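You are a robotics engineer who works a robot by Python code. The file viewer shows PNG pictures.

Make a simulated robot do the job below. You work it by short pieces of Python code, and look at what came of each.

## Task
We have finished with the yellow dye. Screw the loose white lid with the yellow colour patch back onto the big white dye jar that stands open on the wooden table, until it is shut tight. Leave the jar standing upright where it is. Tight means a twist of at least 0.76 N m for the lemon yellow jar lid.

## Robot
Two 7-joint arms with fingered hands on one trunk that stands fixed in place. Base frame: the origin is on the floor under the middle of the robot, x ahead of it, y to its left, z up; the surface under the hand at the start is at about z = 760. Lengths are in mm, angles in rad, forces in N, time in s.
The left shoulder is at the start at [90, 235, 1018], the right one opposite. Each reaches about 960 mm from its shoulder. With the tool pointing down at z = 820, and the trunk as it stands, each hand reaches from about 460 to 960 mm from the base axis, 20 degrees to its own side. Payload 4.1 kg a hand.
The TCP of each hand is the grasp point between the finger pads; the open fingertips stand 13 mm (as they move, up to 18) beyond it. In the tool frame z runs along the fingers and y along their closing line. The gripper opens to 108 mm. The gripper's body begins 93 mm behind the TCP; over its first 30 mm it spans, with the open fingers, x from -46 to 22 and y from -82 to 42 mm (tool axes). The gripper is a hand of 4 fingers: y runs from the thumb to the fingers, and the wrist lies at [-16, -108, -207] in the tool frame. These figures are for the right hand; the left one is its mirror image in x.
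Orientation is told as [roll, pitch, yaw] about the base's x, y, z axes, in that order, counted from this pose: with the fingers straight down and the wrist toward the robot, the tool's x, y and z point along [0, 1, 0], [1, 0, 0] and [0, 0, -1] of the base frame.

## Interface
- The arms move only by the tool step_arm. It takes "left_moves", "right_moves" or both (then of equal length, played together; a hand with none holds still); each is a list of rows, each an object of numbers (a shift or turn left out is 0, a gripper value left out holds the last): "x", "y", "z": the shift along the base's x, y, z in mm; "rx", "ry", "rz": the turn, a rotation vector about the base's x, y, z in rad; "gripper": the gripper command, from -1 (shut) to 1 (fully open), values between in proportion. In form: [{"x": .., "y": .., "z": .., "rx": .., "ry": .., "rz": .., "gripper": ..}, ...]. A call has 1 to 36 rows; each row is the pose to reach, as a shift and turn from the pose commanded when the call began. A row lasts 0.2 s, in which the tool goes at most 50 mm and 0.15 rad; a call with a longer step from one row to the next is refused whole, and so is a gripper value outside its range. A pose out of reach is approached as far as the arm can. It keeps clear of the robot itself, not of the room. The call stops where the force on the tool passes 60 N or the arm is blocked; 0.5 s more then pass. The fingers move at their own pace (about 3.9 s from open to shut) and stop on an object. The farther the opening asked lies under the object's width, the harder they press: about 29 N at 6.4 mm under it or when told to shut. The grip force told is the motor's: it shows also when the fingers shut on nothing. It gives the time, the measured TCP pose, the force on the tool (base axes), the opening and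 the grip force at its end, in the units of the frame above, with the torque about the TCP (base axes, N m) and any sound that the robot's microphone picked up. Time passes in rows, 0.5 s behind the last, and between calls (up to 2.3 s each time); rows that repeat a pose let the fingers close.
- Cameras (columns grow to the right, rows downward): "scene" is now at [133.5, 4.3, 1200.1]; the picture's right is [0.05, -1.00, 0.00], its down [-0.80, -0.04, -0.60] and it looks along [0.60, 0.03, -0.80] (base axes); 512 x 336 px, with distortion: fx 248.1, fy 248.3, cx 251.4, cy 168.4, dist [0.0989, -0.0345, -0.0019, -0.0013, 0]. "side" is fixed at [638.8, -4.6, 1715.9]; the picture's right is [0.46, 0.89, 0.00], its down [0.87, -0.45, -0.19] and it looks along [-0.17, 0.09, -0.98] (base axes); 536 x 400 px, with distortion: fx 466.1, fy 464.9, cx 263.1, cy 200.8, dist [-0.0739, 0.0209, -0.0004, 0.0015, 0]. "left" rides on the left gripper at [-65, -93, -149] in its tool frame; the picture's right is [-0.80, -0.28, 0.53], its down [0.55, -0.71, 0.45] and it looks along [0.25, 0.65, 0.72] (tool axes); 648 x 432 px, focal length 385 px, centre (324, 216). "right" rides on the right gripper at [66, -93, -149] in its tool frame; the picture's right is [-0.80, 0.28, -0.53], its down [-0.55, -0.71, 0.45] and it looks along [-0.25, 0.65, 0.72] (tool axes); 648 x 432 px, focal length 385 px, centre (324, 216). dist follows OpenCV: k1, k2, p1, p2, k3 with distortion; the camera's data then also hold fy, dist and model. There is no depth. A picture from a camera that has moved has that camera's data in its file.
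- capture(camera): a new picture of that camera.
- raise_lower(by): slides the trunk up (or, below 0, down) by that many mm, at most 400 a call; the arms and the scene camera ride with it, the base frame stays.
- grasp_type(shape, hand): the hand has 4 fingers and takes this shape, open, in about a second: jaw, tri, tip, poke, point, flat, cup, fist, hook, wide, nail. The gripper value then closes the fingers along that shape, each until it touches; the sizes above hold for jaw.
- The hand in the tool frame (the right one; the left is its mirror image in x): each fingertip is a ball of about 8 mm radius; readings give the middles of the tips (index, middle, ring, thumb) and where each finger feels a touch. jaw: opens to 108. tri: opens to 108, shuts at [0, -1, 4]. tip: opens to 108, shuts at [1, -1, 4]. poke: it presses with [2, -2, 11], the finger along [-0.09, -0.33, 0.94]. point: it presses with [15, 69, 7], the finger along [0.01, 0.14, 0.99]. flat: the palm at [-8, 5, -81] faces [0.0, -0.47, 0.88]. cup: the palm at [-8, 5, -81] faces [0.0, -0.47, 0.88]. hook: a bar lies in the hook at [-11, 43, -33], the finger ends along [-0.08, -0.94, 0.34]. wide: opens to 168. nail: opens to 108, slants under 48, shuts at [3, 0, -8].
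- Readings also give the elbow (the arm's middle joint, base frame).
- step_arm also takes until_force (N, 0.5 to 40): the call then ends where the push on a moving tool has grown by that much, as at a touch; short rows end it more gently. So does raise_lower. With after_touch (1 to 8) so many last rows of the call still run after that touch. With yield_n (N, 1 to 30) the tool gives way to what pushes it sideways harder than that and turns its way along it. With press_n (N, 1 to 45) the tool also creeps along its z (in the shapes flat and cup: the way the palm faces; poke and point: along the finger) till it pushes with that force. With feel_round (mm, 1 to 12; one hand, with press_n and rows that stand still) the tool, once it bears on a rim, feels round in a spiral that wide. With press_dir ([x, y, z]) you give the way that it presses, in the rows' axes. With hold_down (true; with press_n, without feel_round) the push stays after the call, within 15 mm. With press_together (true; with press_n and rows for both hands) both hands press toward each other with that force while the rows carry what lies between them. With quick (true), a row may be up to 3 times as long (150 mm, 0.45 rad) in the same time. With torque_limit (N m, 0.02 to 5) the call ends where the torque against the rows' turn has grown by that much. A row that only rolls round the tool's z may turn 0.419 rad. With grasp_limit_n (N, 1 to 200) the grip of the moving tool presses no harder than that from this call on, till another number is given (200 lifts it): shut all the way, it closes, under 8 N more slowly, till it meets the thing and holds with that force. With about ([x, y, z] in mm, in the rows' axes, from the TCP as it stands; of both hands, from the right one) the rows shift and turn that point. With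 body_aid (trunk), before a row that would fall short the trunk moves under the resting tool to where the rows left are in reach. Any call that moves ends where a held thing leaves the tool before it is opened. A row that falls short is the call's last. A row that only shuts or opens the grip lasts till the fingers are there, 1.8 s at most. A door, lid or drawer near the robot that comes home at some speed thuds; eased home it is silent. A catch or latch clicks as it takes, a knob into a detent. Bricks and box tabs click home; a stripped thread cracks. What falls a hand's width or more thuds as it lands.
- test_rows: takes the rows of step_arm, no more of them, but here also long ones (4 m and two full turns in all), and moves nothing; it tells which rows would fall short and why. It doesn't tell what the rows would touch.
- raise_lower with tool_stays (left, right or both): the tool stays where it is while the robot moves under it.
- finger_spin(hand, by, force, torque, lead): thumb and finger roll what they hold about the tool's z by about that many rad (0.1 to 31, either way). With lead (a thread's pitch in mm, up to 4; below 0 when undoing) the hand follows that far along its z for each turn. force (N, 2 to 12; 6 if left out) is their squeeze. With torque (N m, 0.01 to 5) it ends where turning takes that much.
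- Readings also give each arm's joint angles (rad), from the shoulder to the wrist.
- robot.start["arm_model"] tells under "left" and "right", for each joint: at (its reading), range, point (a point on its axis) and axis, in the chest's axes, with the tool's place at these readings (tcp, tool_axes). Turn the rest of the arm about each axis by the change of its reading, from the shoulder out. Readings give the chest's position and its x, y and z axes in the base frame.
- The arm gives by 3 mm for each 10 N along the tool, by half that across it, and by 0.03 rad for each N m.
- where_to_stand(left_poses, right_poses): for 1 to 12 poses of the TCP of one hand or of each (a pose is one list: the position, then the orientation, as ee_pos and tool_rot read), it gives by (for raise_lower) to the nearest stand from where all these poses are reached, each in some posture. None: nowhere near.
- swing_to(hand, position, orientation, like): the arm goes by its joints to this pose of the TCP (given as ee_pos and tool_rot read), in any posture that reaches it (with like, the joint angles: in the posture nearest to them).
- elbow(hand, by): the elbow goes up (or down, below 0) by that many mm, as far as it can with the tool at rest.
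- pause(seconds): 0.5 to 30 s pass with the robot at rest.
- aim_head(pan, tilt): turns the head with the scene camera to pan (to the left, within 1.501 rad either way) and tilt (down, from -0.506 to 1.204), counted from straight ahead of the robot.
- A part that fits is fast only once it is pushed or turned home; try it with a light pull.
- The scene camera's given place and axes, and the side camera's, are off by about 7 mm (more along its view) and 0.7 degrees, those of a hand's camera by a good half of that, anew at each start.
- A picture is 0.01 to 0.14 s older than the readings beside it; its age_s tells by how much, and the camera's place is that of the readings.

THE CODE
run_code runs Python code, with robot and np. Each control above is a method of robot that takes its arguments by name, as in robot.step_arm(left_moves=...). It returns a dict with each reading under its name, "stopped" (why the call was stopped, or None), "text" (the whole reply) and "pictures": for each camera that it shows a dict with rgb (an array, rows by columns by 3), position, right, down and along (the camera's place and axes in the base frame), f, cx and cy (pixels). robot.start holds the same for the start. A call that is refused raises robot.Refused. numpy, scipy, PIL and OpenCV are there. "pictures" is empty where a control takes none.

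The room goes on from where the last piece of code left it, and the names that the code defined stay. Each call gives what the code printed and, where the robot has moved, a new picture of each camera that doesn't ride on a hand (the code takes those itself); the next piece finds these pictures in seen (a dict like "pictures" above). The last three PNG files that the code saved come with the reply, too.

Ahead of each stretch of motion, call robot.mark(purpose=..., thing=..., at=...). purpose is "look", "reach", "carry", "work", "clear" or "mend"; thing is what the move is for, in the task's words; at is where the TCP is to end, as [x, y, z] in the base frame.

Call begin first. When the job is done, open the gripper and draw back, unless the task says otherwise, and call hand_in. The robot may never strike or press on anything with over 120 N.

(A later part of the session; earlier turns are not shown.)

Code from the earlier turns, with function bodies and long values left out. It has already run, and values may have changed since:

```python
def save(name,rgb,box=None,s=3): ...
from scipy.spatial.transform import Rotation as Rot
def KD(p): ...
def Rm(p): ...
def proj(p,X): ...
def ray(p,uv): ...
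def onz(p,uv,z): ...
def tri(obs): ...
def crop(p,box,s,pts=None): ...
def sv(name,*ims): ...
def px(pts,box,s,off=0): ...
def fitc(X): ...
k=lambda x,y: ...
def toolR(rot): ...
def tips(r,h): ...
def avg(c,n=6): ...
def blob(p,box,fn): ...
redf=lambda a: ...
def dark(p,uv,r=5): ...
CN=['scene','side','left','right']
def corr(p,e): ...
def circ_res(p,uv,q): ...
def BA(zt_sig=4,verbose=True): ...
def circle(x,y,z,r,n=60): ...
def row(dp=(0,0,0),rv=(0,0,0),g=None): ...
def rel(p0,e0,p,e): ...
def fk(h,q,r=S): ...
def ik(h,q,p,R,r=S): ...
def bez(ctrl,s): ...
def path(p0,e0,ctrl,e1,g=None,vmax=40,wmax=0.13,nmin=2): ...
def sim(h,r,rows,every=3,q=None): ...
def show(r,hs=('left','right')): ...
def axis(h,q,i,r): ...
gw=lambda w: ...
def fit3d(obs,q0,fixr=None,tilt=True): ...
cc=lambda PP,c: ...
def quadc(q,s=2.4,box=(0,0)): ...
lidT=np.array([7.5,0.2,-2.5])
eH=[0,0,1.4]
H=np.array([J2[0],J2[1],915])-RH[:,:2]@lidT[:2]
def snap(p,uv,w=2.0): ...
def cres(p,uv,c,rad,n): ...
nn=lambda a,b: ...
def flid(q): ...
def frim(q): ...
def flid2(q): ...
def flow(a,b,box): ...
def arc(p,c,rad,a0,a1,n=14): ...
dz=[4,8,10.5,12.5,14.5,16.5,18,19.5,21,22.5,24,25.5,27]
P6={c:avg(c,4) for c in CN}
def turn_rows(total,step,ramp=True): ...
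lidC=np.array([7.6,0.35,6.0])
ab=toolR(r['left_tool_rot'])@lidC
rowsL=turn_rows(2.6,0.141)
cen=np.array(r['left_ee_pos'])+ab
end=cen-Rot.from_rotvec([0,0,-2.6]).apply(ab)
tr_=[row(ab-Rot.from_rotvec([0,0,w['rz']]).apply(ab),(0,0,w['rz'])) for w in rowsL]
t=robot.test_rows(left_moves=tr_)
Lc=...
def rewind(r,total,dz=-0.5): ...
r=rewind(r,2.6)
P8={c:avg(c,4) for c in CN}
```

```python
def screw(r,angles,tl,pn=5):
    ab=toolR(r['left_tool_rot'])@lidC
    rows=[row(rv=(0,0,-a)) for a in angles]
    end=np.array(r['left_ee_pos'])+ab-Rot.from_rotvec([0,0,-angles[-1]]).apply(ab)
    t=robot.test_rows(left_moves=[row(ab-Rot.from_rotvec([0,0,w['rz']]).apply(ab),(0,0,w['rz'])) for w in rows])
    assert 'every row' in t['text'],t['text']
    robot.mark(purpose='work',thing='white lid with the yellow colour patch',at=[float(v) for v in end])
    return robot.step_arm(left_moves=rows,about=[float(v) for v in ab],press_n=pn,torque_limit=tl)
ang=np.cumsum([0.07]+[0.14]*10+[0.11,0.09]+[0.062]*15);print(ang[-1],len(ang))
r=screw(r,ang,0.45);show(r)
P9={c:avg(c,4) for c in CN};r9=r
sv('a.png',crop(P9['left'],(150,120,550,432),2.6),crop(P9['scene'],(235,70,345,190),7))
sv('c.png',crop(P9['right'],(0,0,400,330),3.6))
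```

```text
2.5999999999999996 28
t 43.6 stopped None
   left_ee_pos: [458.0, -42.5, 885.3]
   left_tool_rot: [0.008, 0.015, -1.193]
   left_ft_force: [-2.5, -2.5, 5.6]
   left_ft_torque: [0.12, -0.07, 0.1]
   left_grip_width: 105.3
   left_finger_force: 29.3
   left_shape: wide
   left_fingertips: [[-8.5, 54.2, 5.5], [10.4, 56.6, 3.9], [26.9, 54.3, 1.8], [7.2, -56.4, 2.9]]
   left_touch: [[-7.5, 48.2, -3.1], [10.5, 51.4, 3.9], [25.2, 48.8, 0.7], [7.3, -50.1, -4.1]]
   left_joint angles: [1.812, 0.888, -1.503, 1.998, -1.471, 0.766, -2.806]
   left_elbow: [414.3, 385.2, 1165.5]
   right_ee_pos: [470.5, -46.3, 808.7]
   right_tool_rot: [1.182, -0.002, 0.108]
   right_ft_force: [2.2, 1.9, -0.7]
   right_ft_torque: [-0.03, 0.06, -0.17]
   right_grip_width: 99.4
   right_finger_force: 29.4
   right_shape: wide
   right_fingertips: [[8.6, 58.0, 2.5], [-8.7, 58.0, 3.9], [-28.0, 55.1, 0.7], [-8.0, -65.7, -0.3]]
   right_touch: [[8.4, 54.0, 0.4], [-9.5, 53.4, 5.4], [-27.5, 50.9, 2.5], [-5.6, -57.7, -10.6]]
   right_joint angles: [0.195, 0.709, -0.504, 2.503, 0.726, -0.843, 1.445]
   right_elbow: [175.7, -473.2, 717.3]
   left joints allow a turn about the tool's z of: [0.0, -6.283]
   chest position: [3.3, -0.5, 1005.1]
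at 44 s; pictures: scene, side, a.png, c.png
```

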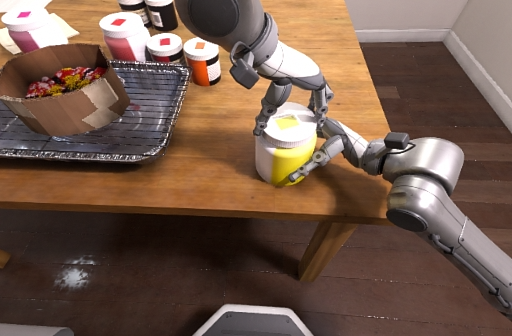

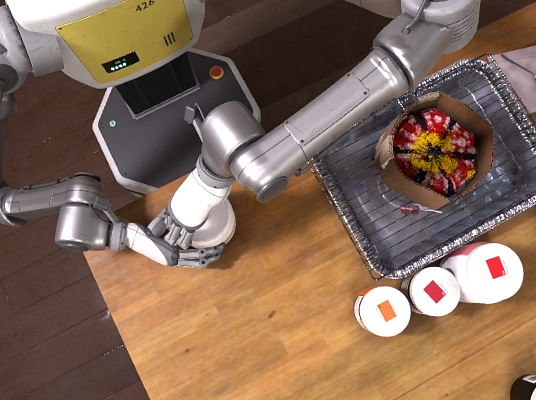

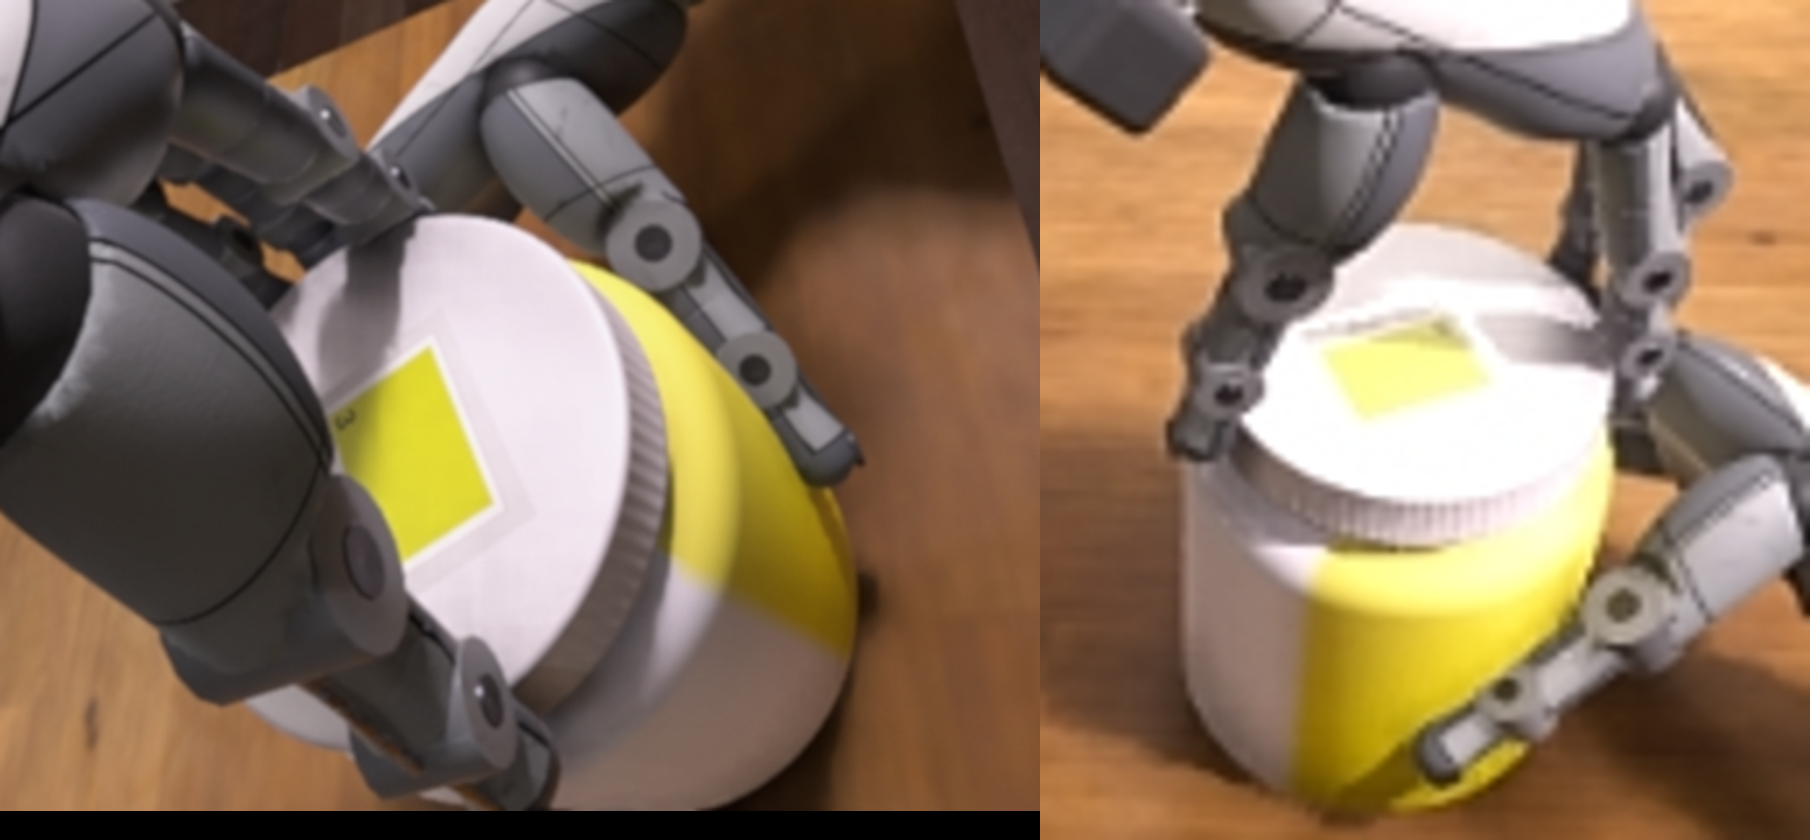

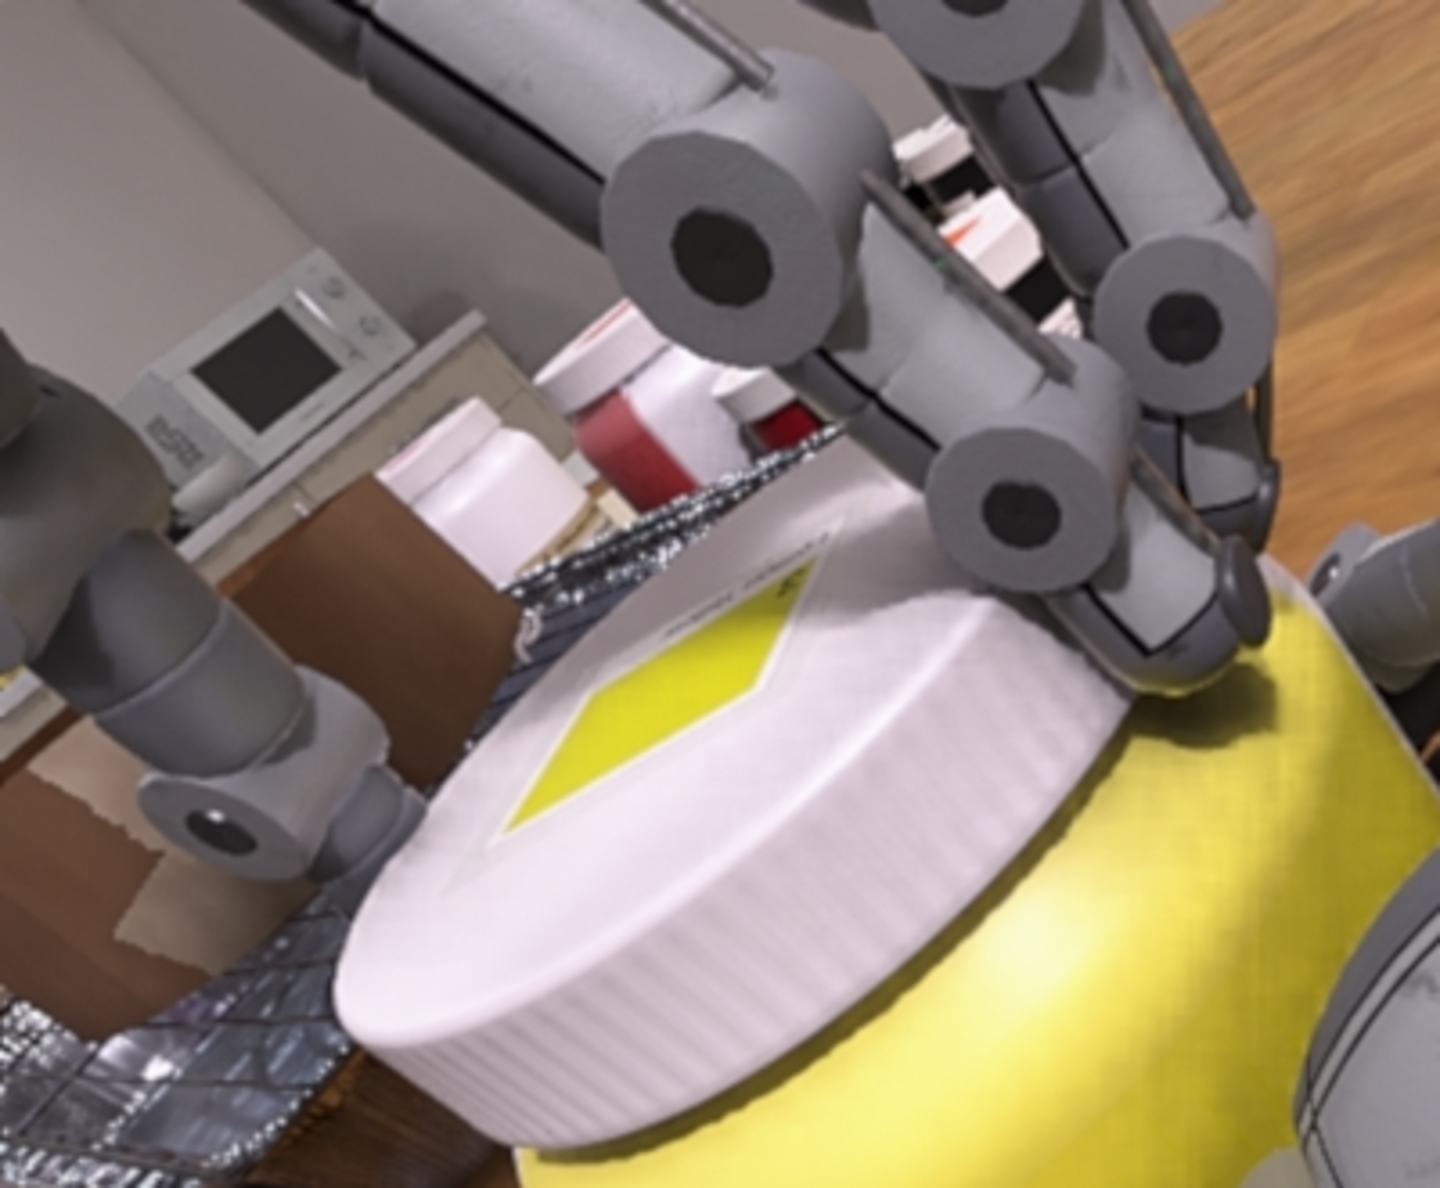

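```python
r=rewind(r,2.4,dz=2.5);show(r,('left',))
assert r['stopped'] is None and r['left_finger_force']>20
P10={c:avg(c,3) for c in CN};r10=r
ang=np.cumsum([0.04]+[0.0674]*35)
r=screw(r,ang,0.45);show(r)
P11={c:avg(c,4) for c in CN};r11=r
sv('a.png',crop(P10['left'],(150,120,550,432),2),crop(P11['left'],(150,120,550,432),2))
sv('c.png',crop(P11['right'],(0,0,400,330),2.6),crop(P11['scene'],(235,70,345,190),7))
```

```text
every row is in reach
left fingertips at the last pose, as now bent (base frame): [[501.0, 3.0, 879.0], [484.0, 12.0, 881.0], [467.0, 17.0, 884.0], [446.0, -94.0, 884.0]]
t 50.8 stopped None
   left_ee_pos: [471.1, -44.9, 884.8]
   left_tool_rot: [0.009, 0.024, 1.2]
   left_ft_force: [-1.0, 0.6, 0.3]
   left_ft_torque: [-0.13, 0.2, -0.11]
   left_grip_width: 97.6
   left_finger_force: 29.1
   left_shape: wide
   left_fingertips: [[-9.0, 52.5, 3.4], [10.4, 56.6, 3.9], [27.7, 51.8, 0.2], [7.1, -58.6, 3.2]]
   left_touch: [[-8.2, 49.4, 4.8], [10.2, 51.3, 4.3], [26.2, 47.4, 0.7], [6.3, -52.1, -2.1]]
   left_joint angles: [2.117, 0.386, -1.71, 1.614, -1.269, 1.735, -0.456]
   left_elbow: [421.4, 173.8, 1226.5]
   left joints allow a turn about the tool's z of: [2.443, -5.061]
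   chest position: [3.2, -0.9, 1006.1]
t 52.1 stopped stopped in row 4 (left hand): the torque grew by the amount asked; the commanded pose is now the measured one
   left_ee_pos: [473.2, -44.1, 885.3]
   left_tool_rot: [0.011, 0.03, 1.044]
   left_ft_force: [-1.2, 0.2, 0.0]
   left_ft_torque: [-0.06, 0.16, 0.06]
   left_grip_width: 97.7
   left_finger_force: 28.8
   left_shape: wide
   left_fingertips: [[-9.0, 52.5, 3.4], [8.8, 55.5, 3.9], [28.2, 51.4, 0.7], [7.1, -58.6, 3.2]]
   left_touch: [[-7.8, 49.9, 4.6], [10.0, 50.4, 4.2], [26.2, 46.4, 0.3], [5.8, -52.1, -2.3]]
   left_joint angles: [2.119, 0.405, -1.688, 1.667, -1.339, 1.702, -0.559]
   left_elbow: [416.8, 179.4, 1226.2]
   right_ee_pos: [470.4, -48.2, 809.8]
   right_tool_rot: [1.185, -0.005, 0.099]
   right_ft_force: [0.2, -0.7, 0.1]
   right_ft_torque: [0.03, -0.09, -0.09]
   right_grip_width: 99.4
   right_finger_force: 29.3
   right_shape: wide
   right_fingertips: [[8.6, 58.0, 2.5], [-8.7, 58.0, 3.9], [-28.0, 55.1, 0.7], [-8.0, -65.7, -0.3]]
   right_touch: [[9.3, 53.3, 0.8], [-8.4, 53.4, 5.1], [-26.0, 50.9, 1.5], [-5.9, -56.8, -11.0]]
   right_joint angles: [0.187, 0.7, -0.503, 2.506, 0.709, -0.846, 1.449]
   right_elbow: [168.5, -470.1, 714.7]
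   left joints allow a turn about the tool's z of: [2.269, -5.236]
   chest position: [3.2, -0.9, 1006.0]
   stopped in row 4 (left hand): the torque grew by the amount asked; the commanded pose is now the measured one
at 52 s; pictures: scene, side, a.png, c.png
```

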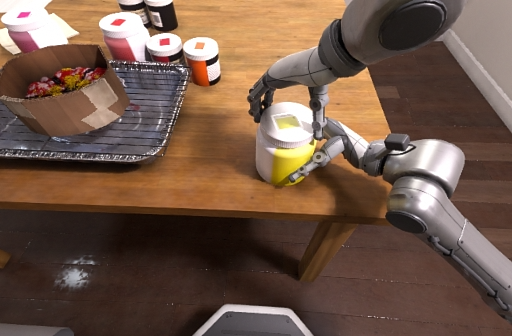

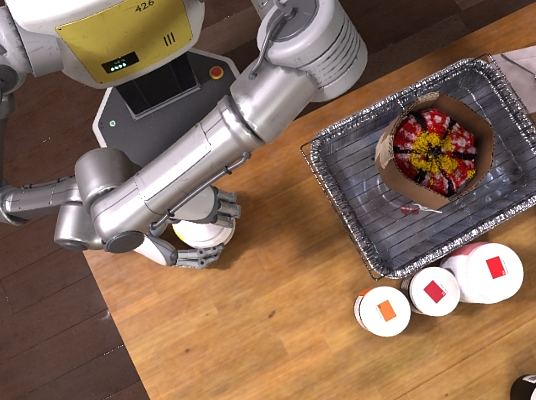

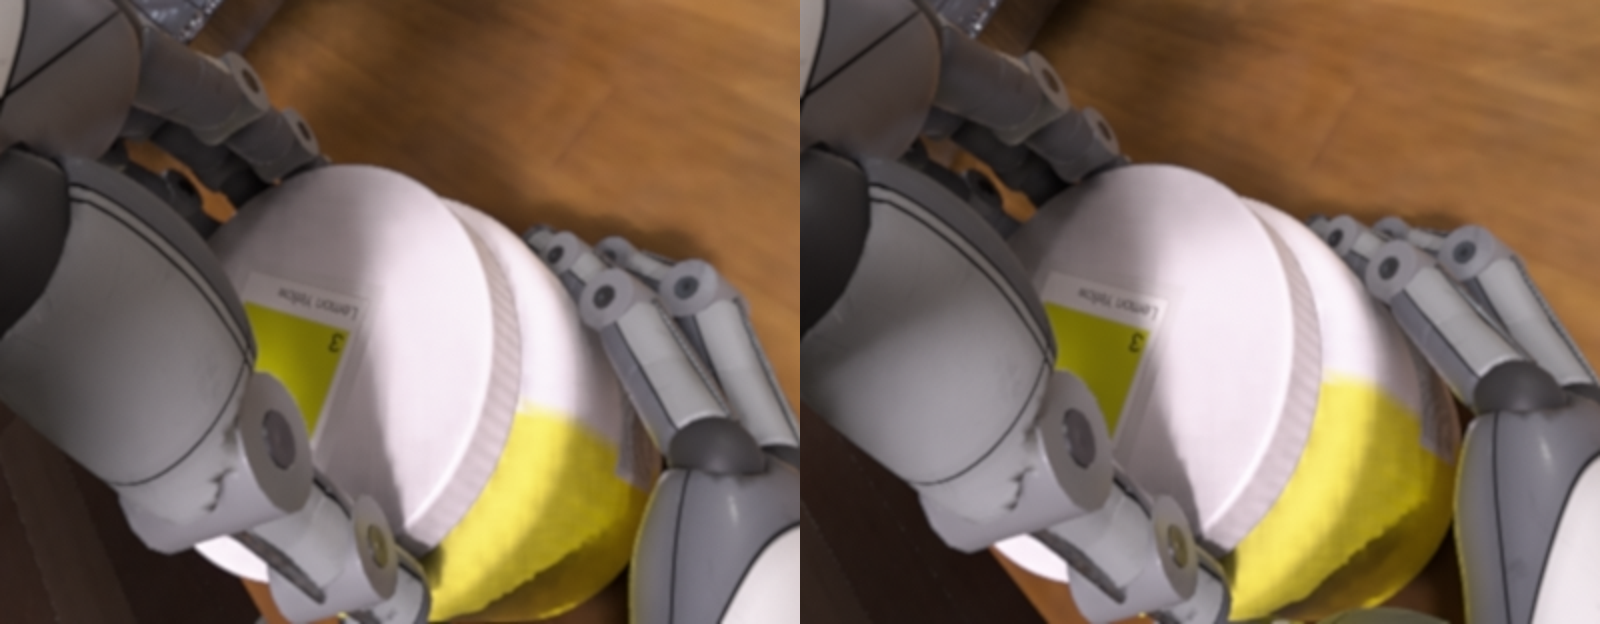

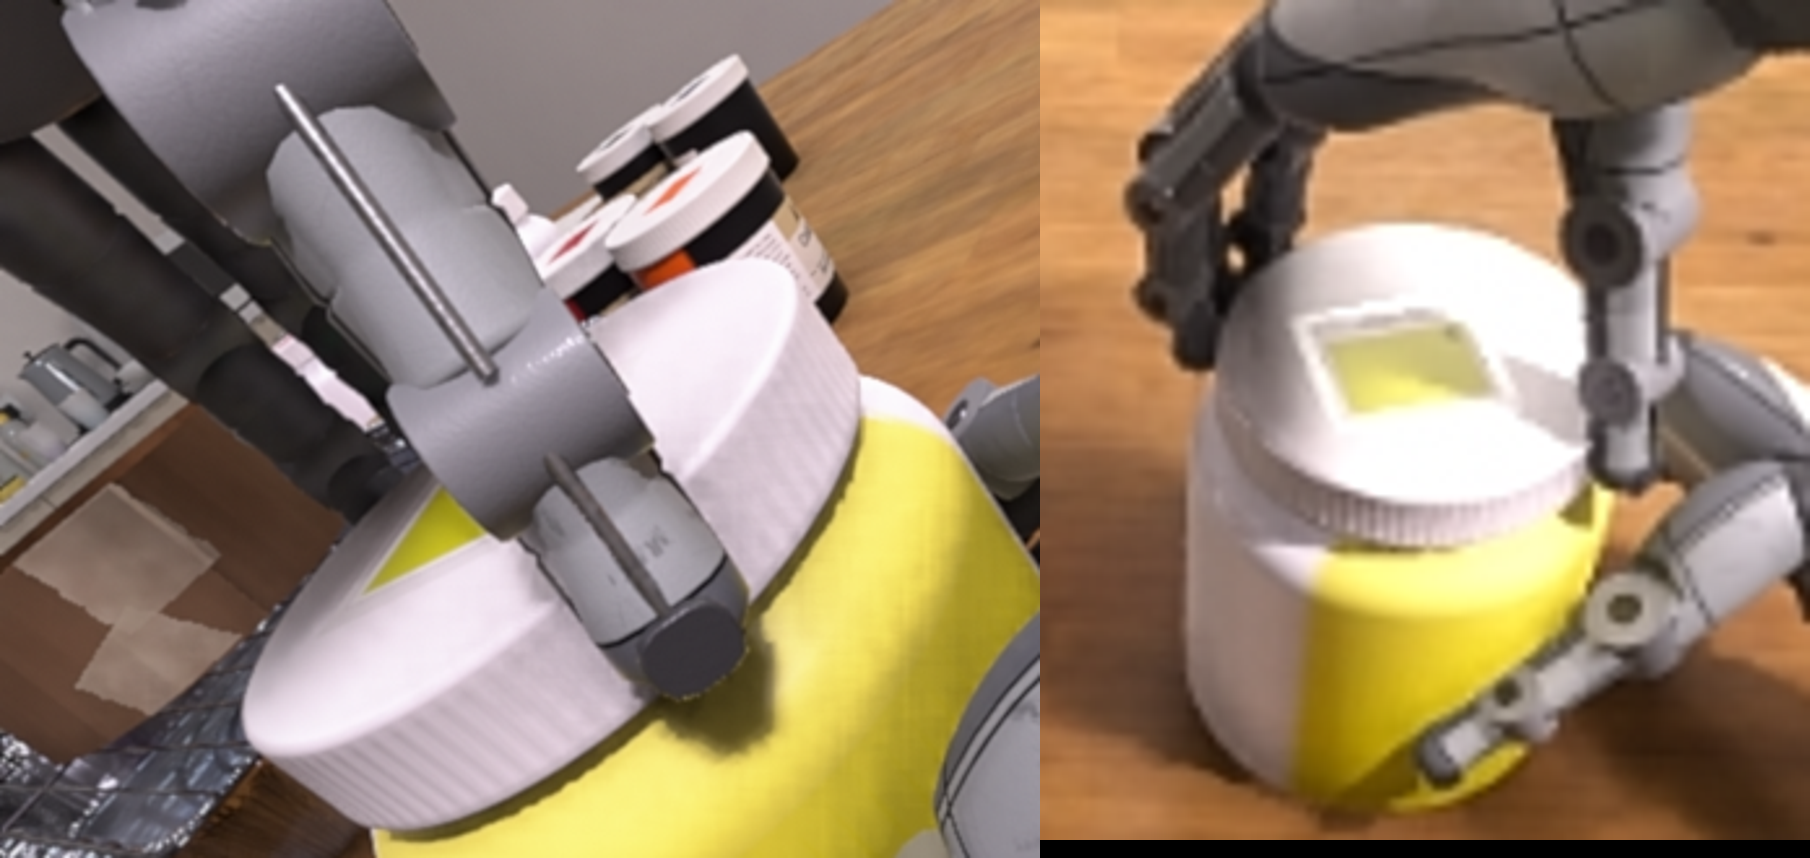

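```python
lidC=np.array([7.5,-0.7,6.0])
ang=np.cumsum([0.018]*36)
r=screw(r,ang,0.97);show(r)
P12={c:avg(c,4) for c in CN};r12=r
sv('a.png',crop(P11['left'],(150,120,550,432),2),crop(P12['left'],(150,120,550,432),2))
sv('c.png',crop(P12['right'],(0,0,400,330),2.6),crop(P12['scene'],(235,70,345,190),7))
```

```text
t 58.1 stopped stopped in row 16 (left hand): the torque grew by the amount asked; the commanded pose is now the measured one
   left_ee_pos: [472.9, -45.1, 884.0]
   left_tool_rot: [0.02, 0.028, 0.835]
   left_ft_force: [-0.2, 1.1, 0.6]
   left_ft_torque: [0.05, 0.08, 0.28]
   left_grip_width: 97.6
   left_finger_force: 29.0
   left_shape: wide
   left_fingertips: [[-9.0, 52.5, 3.4], [8.8, 55.5, 3.9], [26.8, 51.0, 0.0], [7.1, -58.6, 3.2]]
   left_touch: [[-9.0, 49.6, 5.7], [10.4, 51.4, 3.6], [25.4, 46.2, 0.5], [6.2, -52.2, -1.6]]
   left_joint angles: [2.121, 0.433, -1.663, 1.735, -1.429, 1.655, -0.7]
   left_elbow: [416.4, 190.7, 1233.0]
   right_ee_pos: [469.9, -48.4, 810.7]
   right_tool_rot: [1.187, -0.006, 0.061]
   right_ft_force: [-0.2, -0.7, 0.0]
   right_ft_torque: [0.02, 0.01, -0.3]
   right_grip_width: 99.5
   right_finger_force: 28.9
   right_shape: wide
   right_fingertips: [[8.6, 58.0, 2.5], [-8.7, 58.0, 3.9], [-27.8, 54.4, 0.1], [-8.0, -65.7, -0.3]]
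   right_touch: [[8.9, 53.3, 0.6], [-9.5, 52.7, 4.7], [-26.8, 50.6, 1.1], [-6.2, -58.2, -9.7]]
   right_joint angles: [0.168, 0.67, -0.501, 2.517, 0.649, -0.873, 1.475]
   right_elbow: [163.4, -461.9, 705.3]
   left joints allow a turn about the tool's z of: [2.094, -5.411]
   chest position: [3.4, -0.8, 1006.0]
   stopped in row 16 (left hand): the torque grew by the amount asked; the commanded pose is now the measured one
at 58 s; pictures: scene, side, a.png, c.png
```

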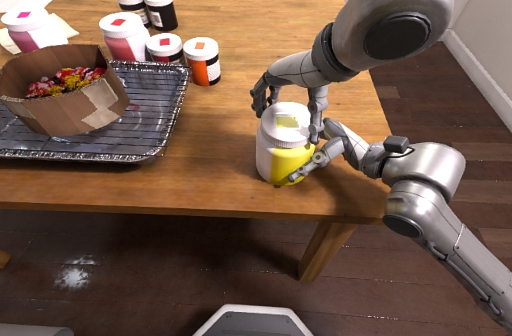

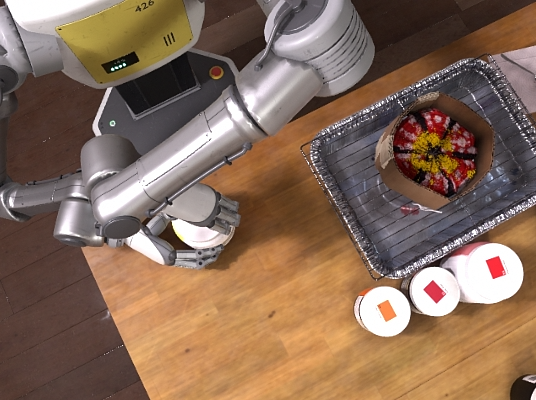

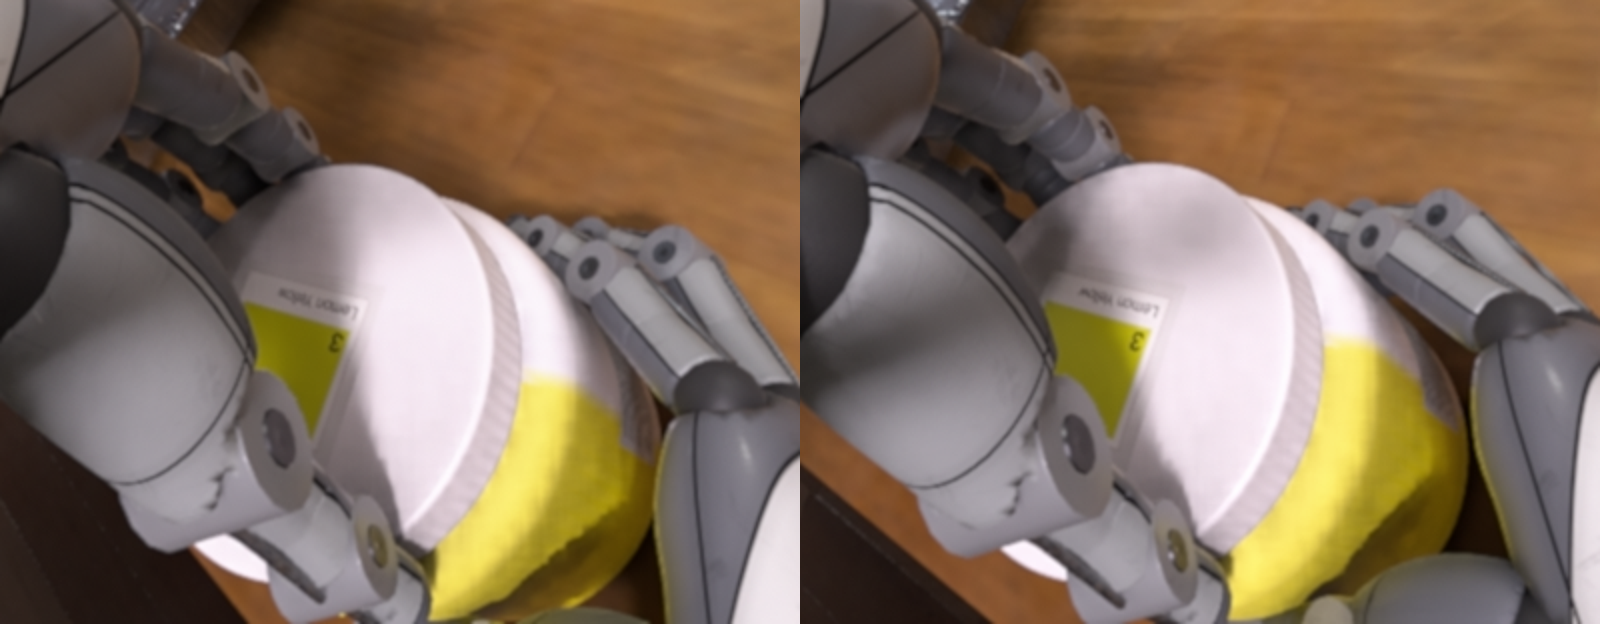

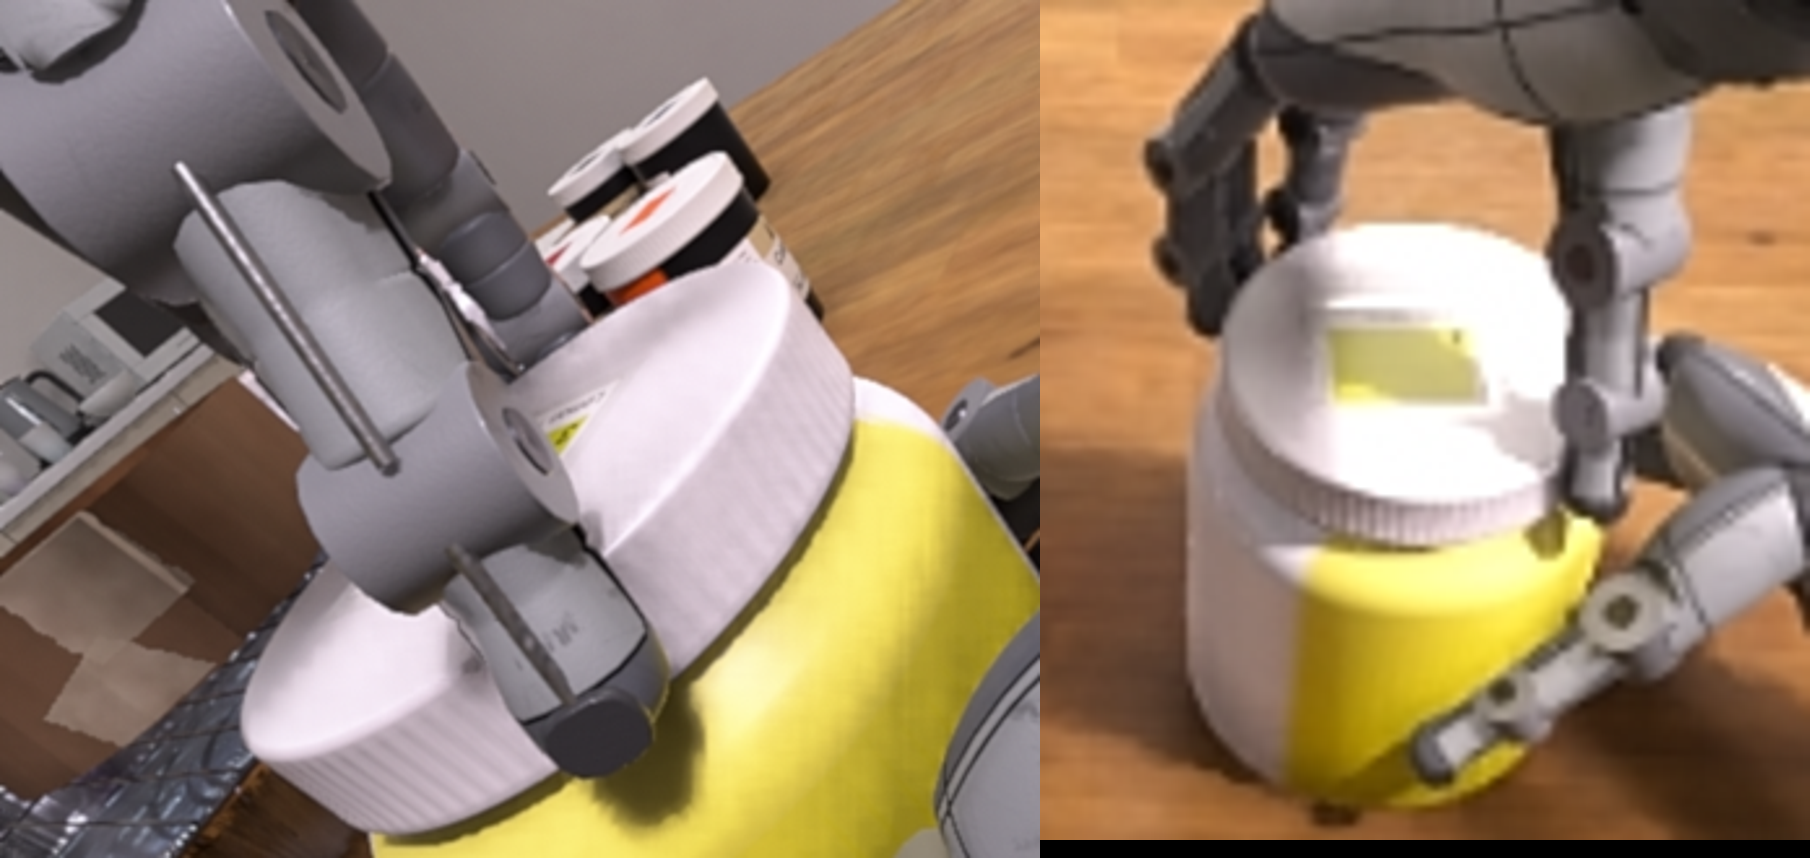

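```python
pl,el=np.array(r['left_ee_pos']),r['left_tool_rot'];pr,er=np.array(r['right_ee_pos']),r['right_tool_rot']
endL=np.array([500,90,1030.]);zR=toolR(er)[:,2]
endR=pr-125*zR+[18,0,25]
rl=path(pl,el,[pl+[0,0,100],endL],[0,0,0.35],nmin=9)
rr=path(pr,er,[pr-70*zR+[3,0,0],endR],[1.1,0,0.12],nmin=len(rl))
t=robot.test_rows(left_moves=rl,right_moves=rr);print(len(rl),len(rr),t['text'])
if 'short' not in t['text']:
    robot.mark(purpose='clear',thing='big white dye jar and its lid',at=[float(v) for v in endL])
    r=robot.step_arm(left_moves=[row(g=gw(130))]+rl,right_moves=[row(g=gw(155))]+rr);show(r)
    P13={c:avg(c,4) for c in CN};r13=r
    pts=np.r_[circle(466,-41,890,51),circle(466,-41,873,51),circle(466,-41,762,57.5)]
    sv('a.png',crop(P13['right'],(0,0,648,432),2.4,proj(cc(P13,'right'),pts)))
    sv('b.png',crop(P13['scene'],(245,90,345,190),8,proj(cc(P13,'scene'),pts)),crop(P13['side'],(155,175,255,275),8,proj(cc(P13,'side'),pts)))
```

```text
9 9 every row is in reach
left fingertips at the last pose, as now bent (base frame): [[553.0, 98.0, 1026.0], [550.0, 116.0, 1026.0], [539.0, 131.0, 1030.0], [443.0, 76.0, 1027.0]]
right fingertips at the last pose, as now bent (base frame): [[553.0, -150.0, 888.0], [554.0, -157.0, 871.0], [552.0, -170.0, 856.0], [431.0, -176.0, 874.0]]
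t 63.0 stopped None
   left_ee_pos: [499.7, 89.4, 1031.6]
   left_tool_rot: [-0.009, -0.002, 0.334]
   left_ft_force: [-0.4, -0.3, -1.0]
   left_ft_torque: [0.01, 0.0, -0.02]
   left_grip_width: 129.9
   left_finger_force: 0.0
   left_shape: wide
   left_fingertips: [[-8.3, 71.0, -2.4], [9.5, 73.0, -1.9], [27.3, 73.4, -5.6], [8.7, -72.2, -3.5]]
   left_joint angles: [2.189, 1.03, -1.517, 1.967, -1.527, 1.573, -1.452]
   left_elbow: [337.9, 397.8, 1278.9]
   right_ee_pos: [497.3, -162.6, 880.8]
   right_tool_rot: [1.098, -0.003, 0.126]
   right_ft_force: [0.5, 0.0, -0.7]
   right_ft_torque: [-0.04, 0.03, -0.01]
   right_grip_width: 154.9
   right_finger_force: 0.0
   right_shape: wide
   right_fingertips: [[9.2, 84.5, -13.5], [-8.1, 84.9, -13.0], [-26.8, 85.7, -15.6], [-10.0, -86.0, -13.1]]
   right_joint angles: [0.319, 1.37, -0.422, 2.471, 1.229, -0.443, 1.419]
   right_elbow: [166.5, -603.1, 935.8]
   left joints allow a turn about the tool's z of: [1.222, -5.061]
   right joints allow a turn about the tool's z of: [2.793, -0.175]
   chest position: [3.1, -0.5, 1006.0]
at 63 s; pictures: scene, side, a.png, b.png
```

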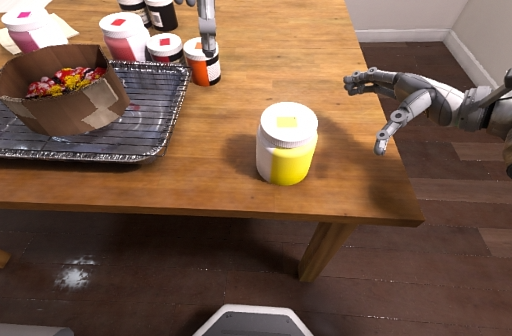

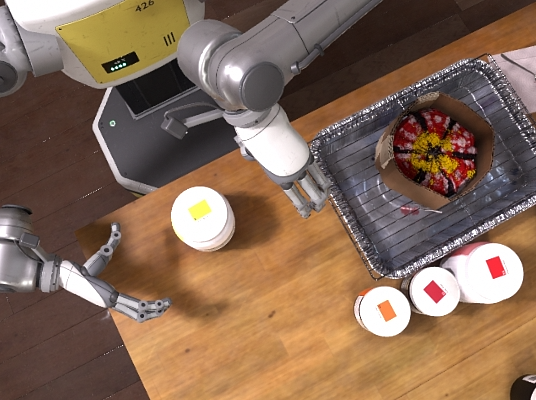

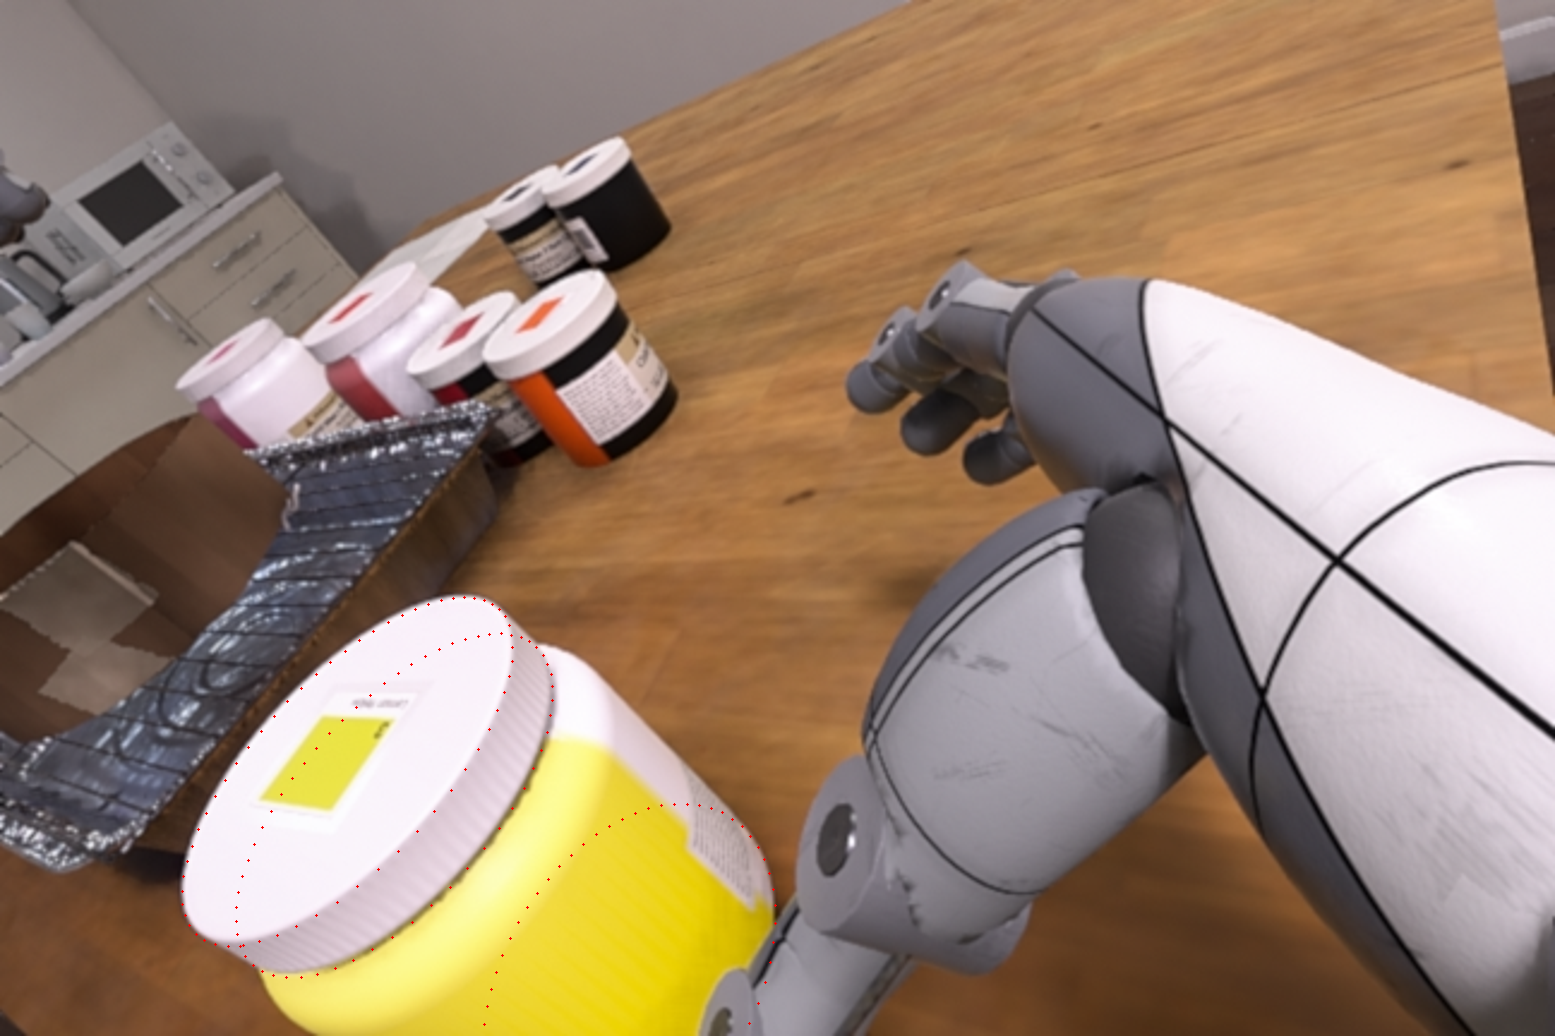

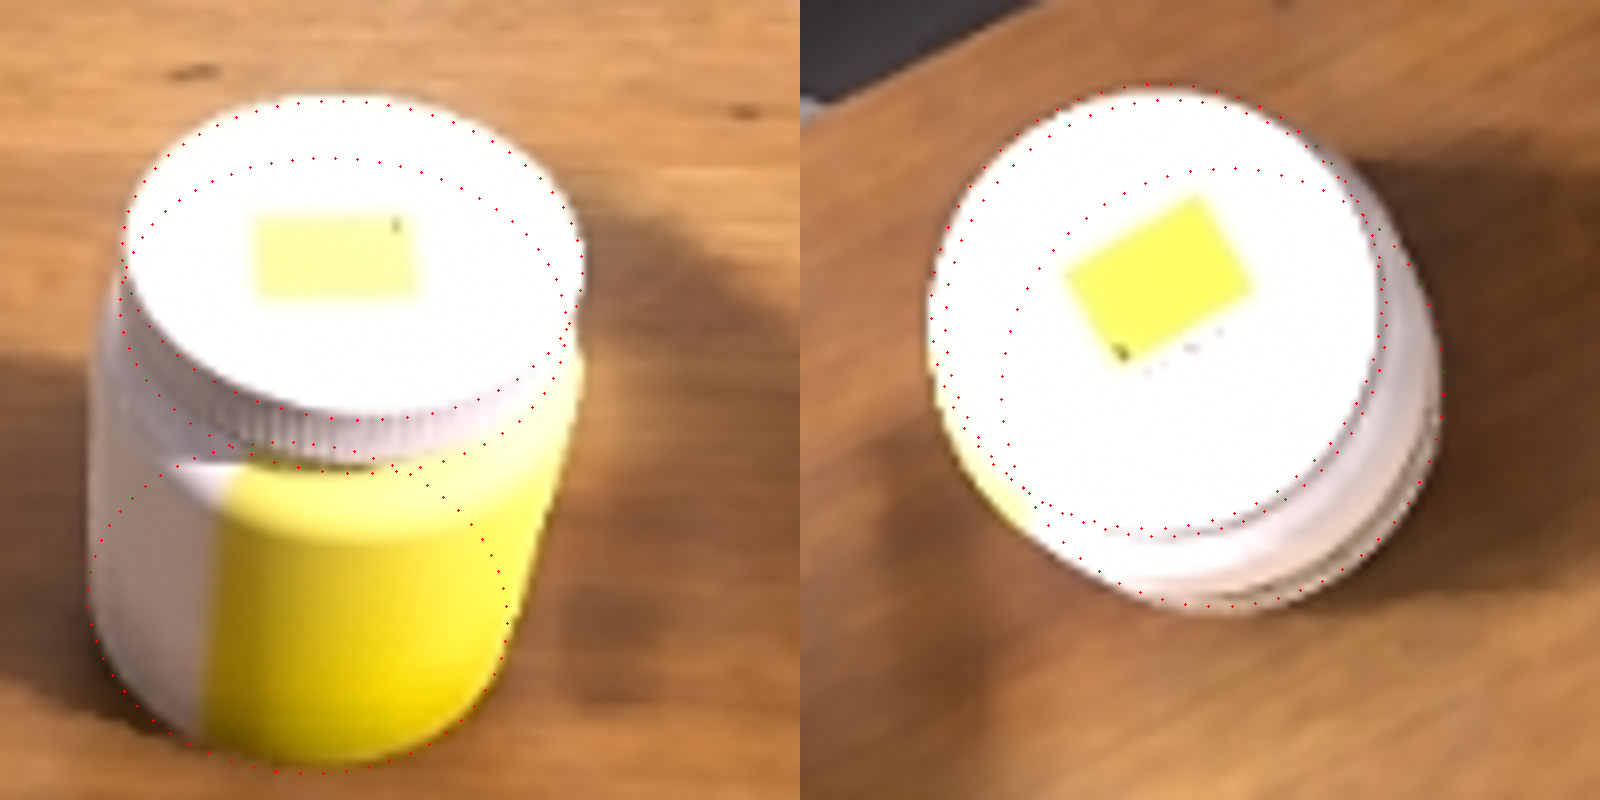

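Request:
hand_in()

```text
Handed in.
```

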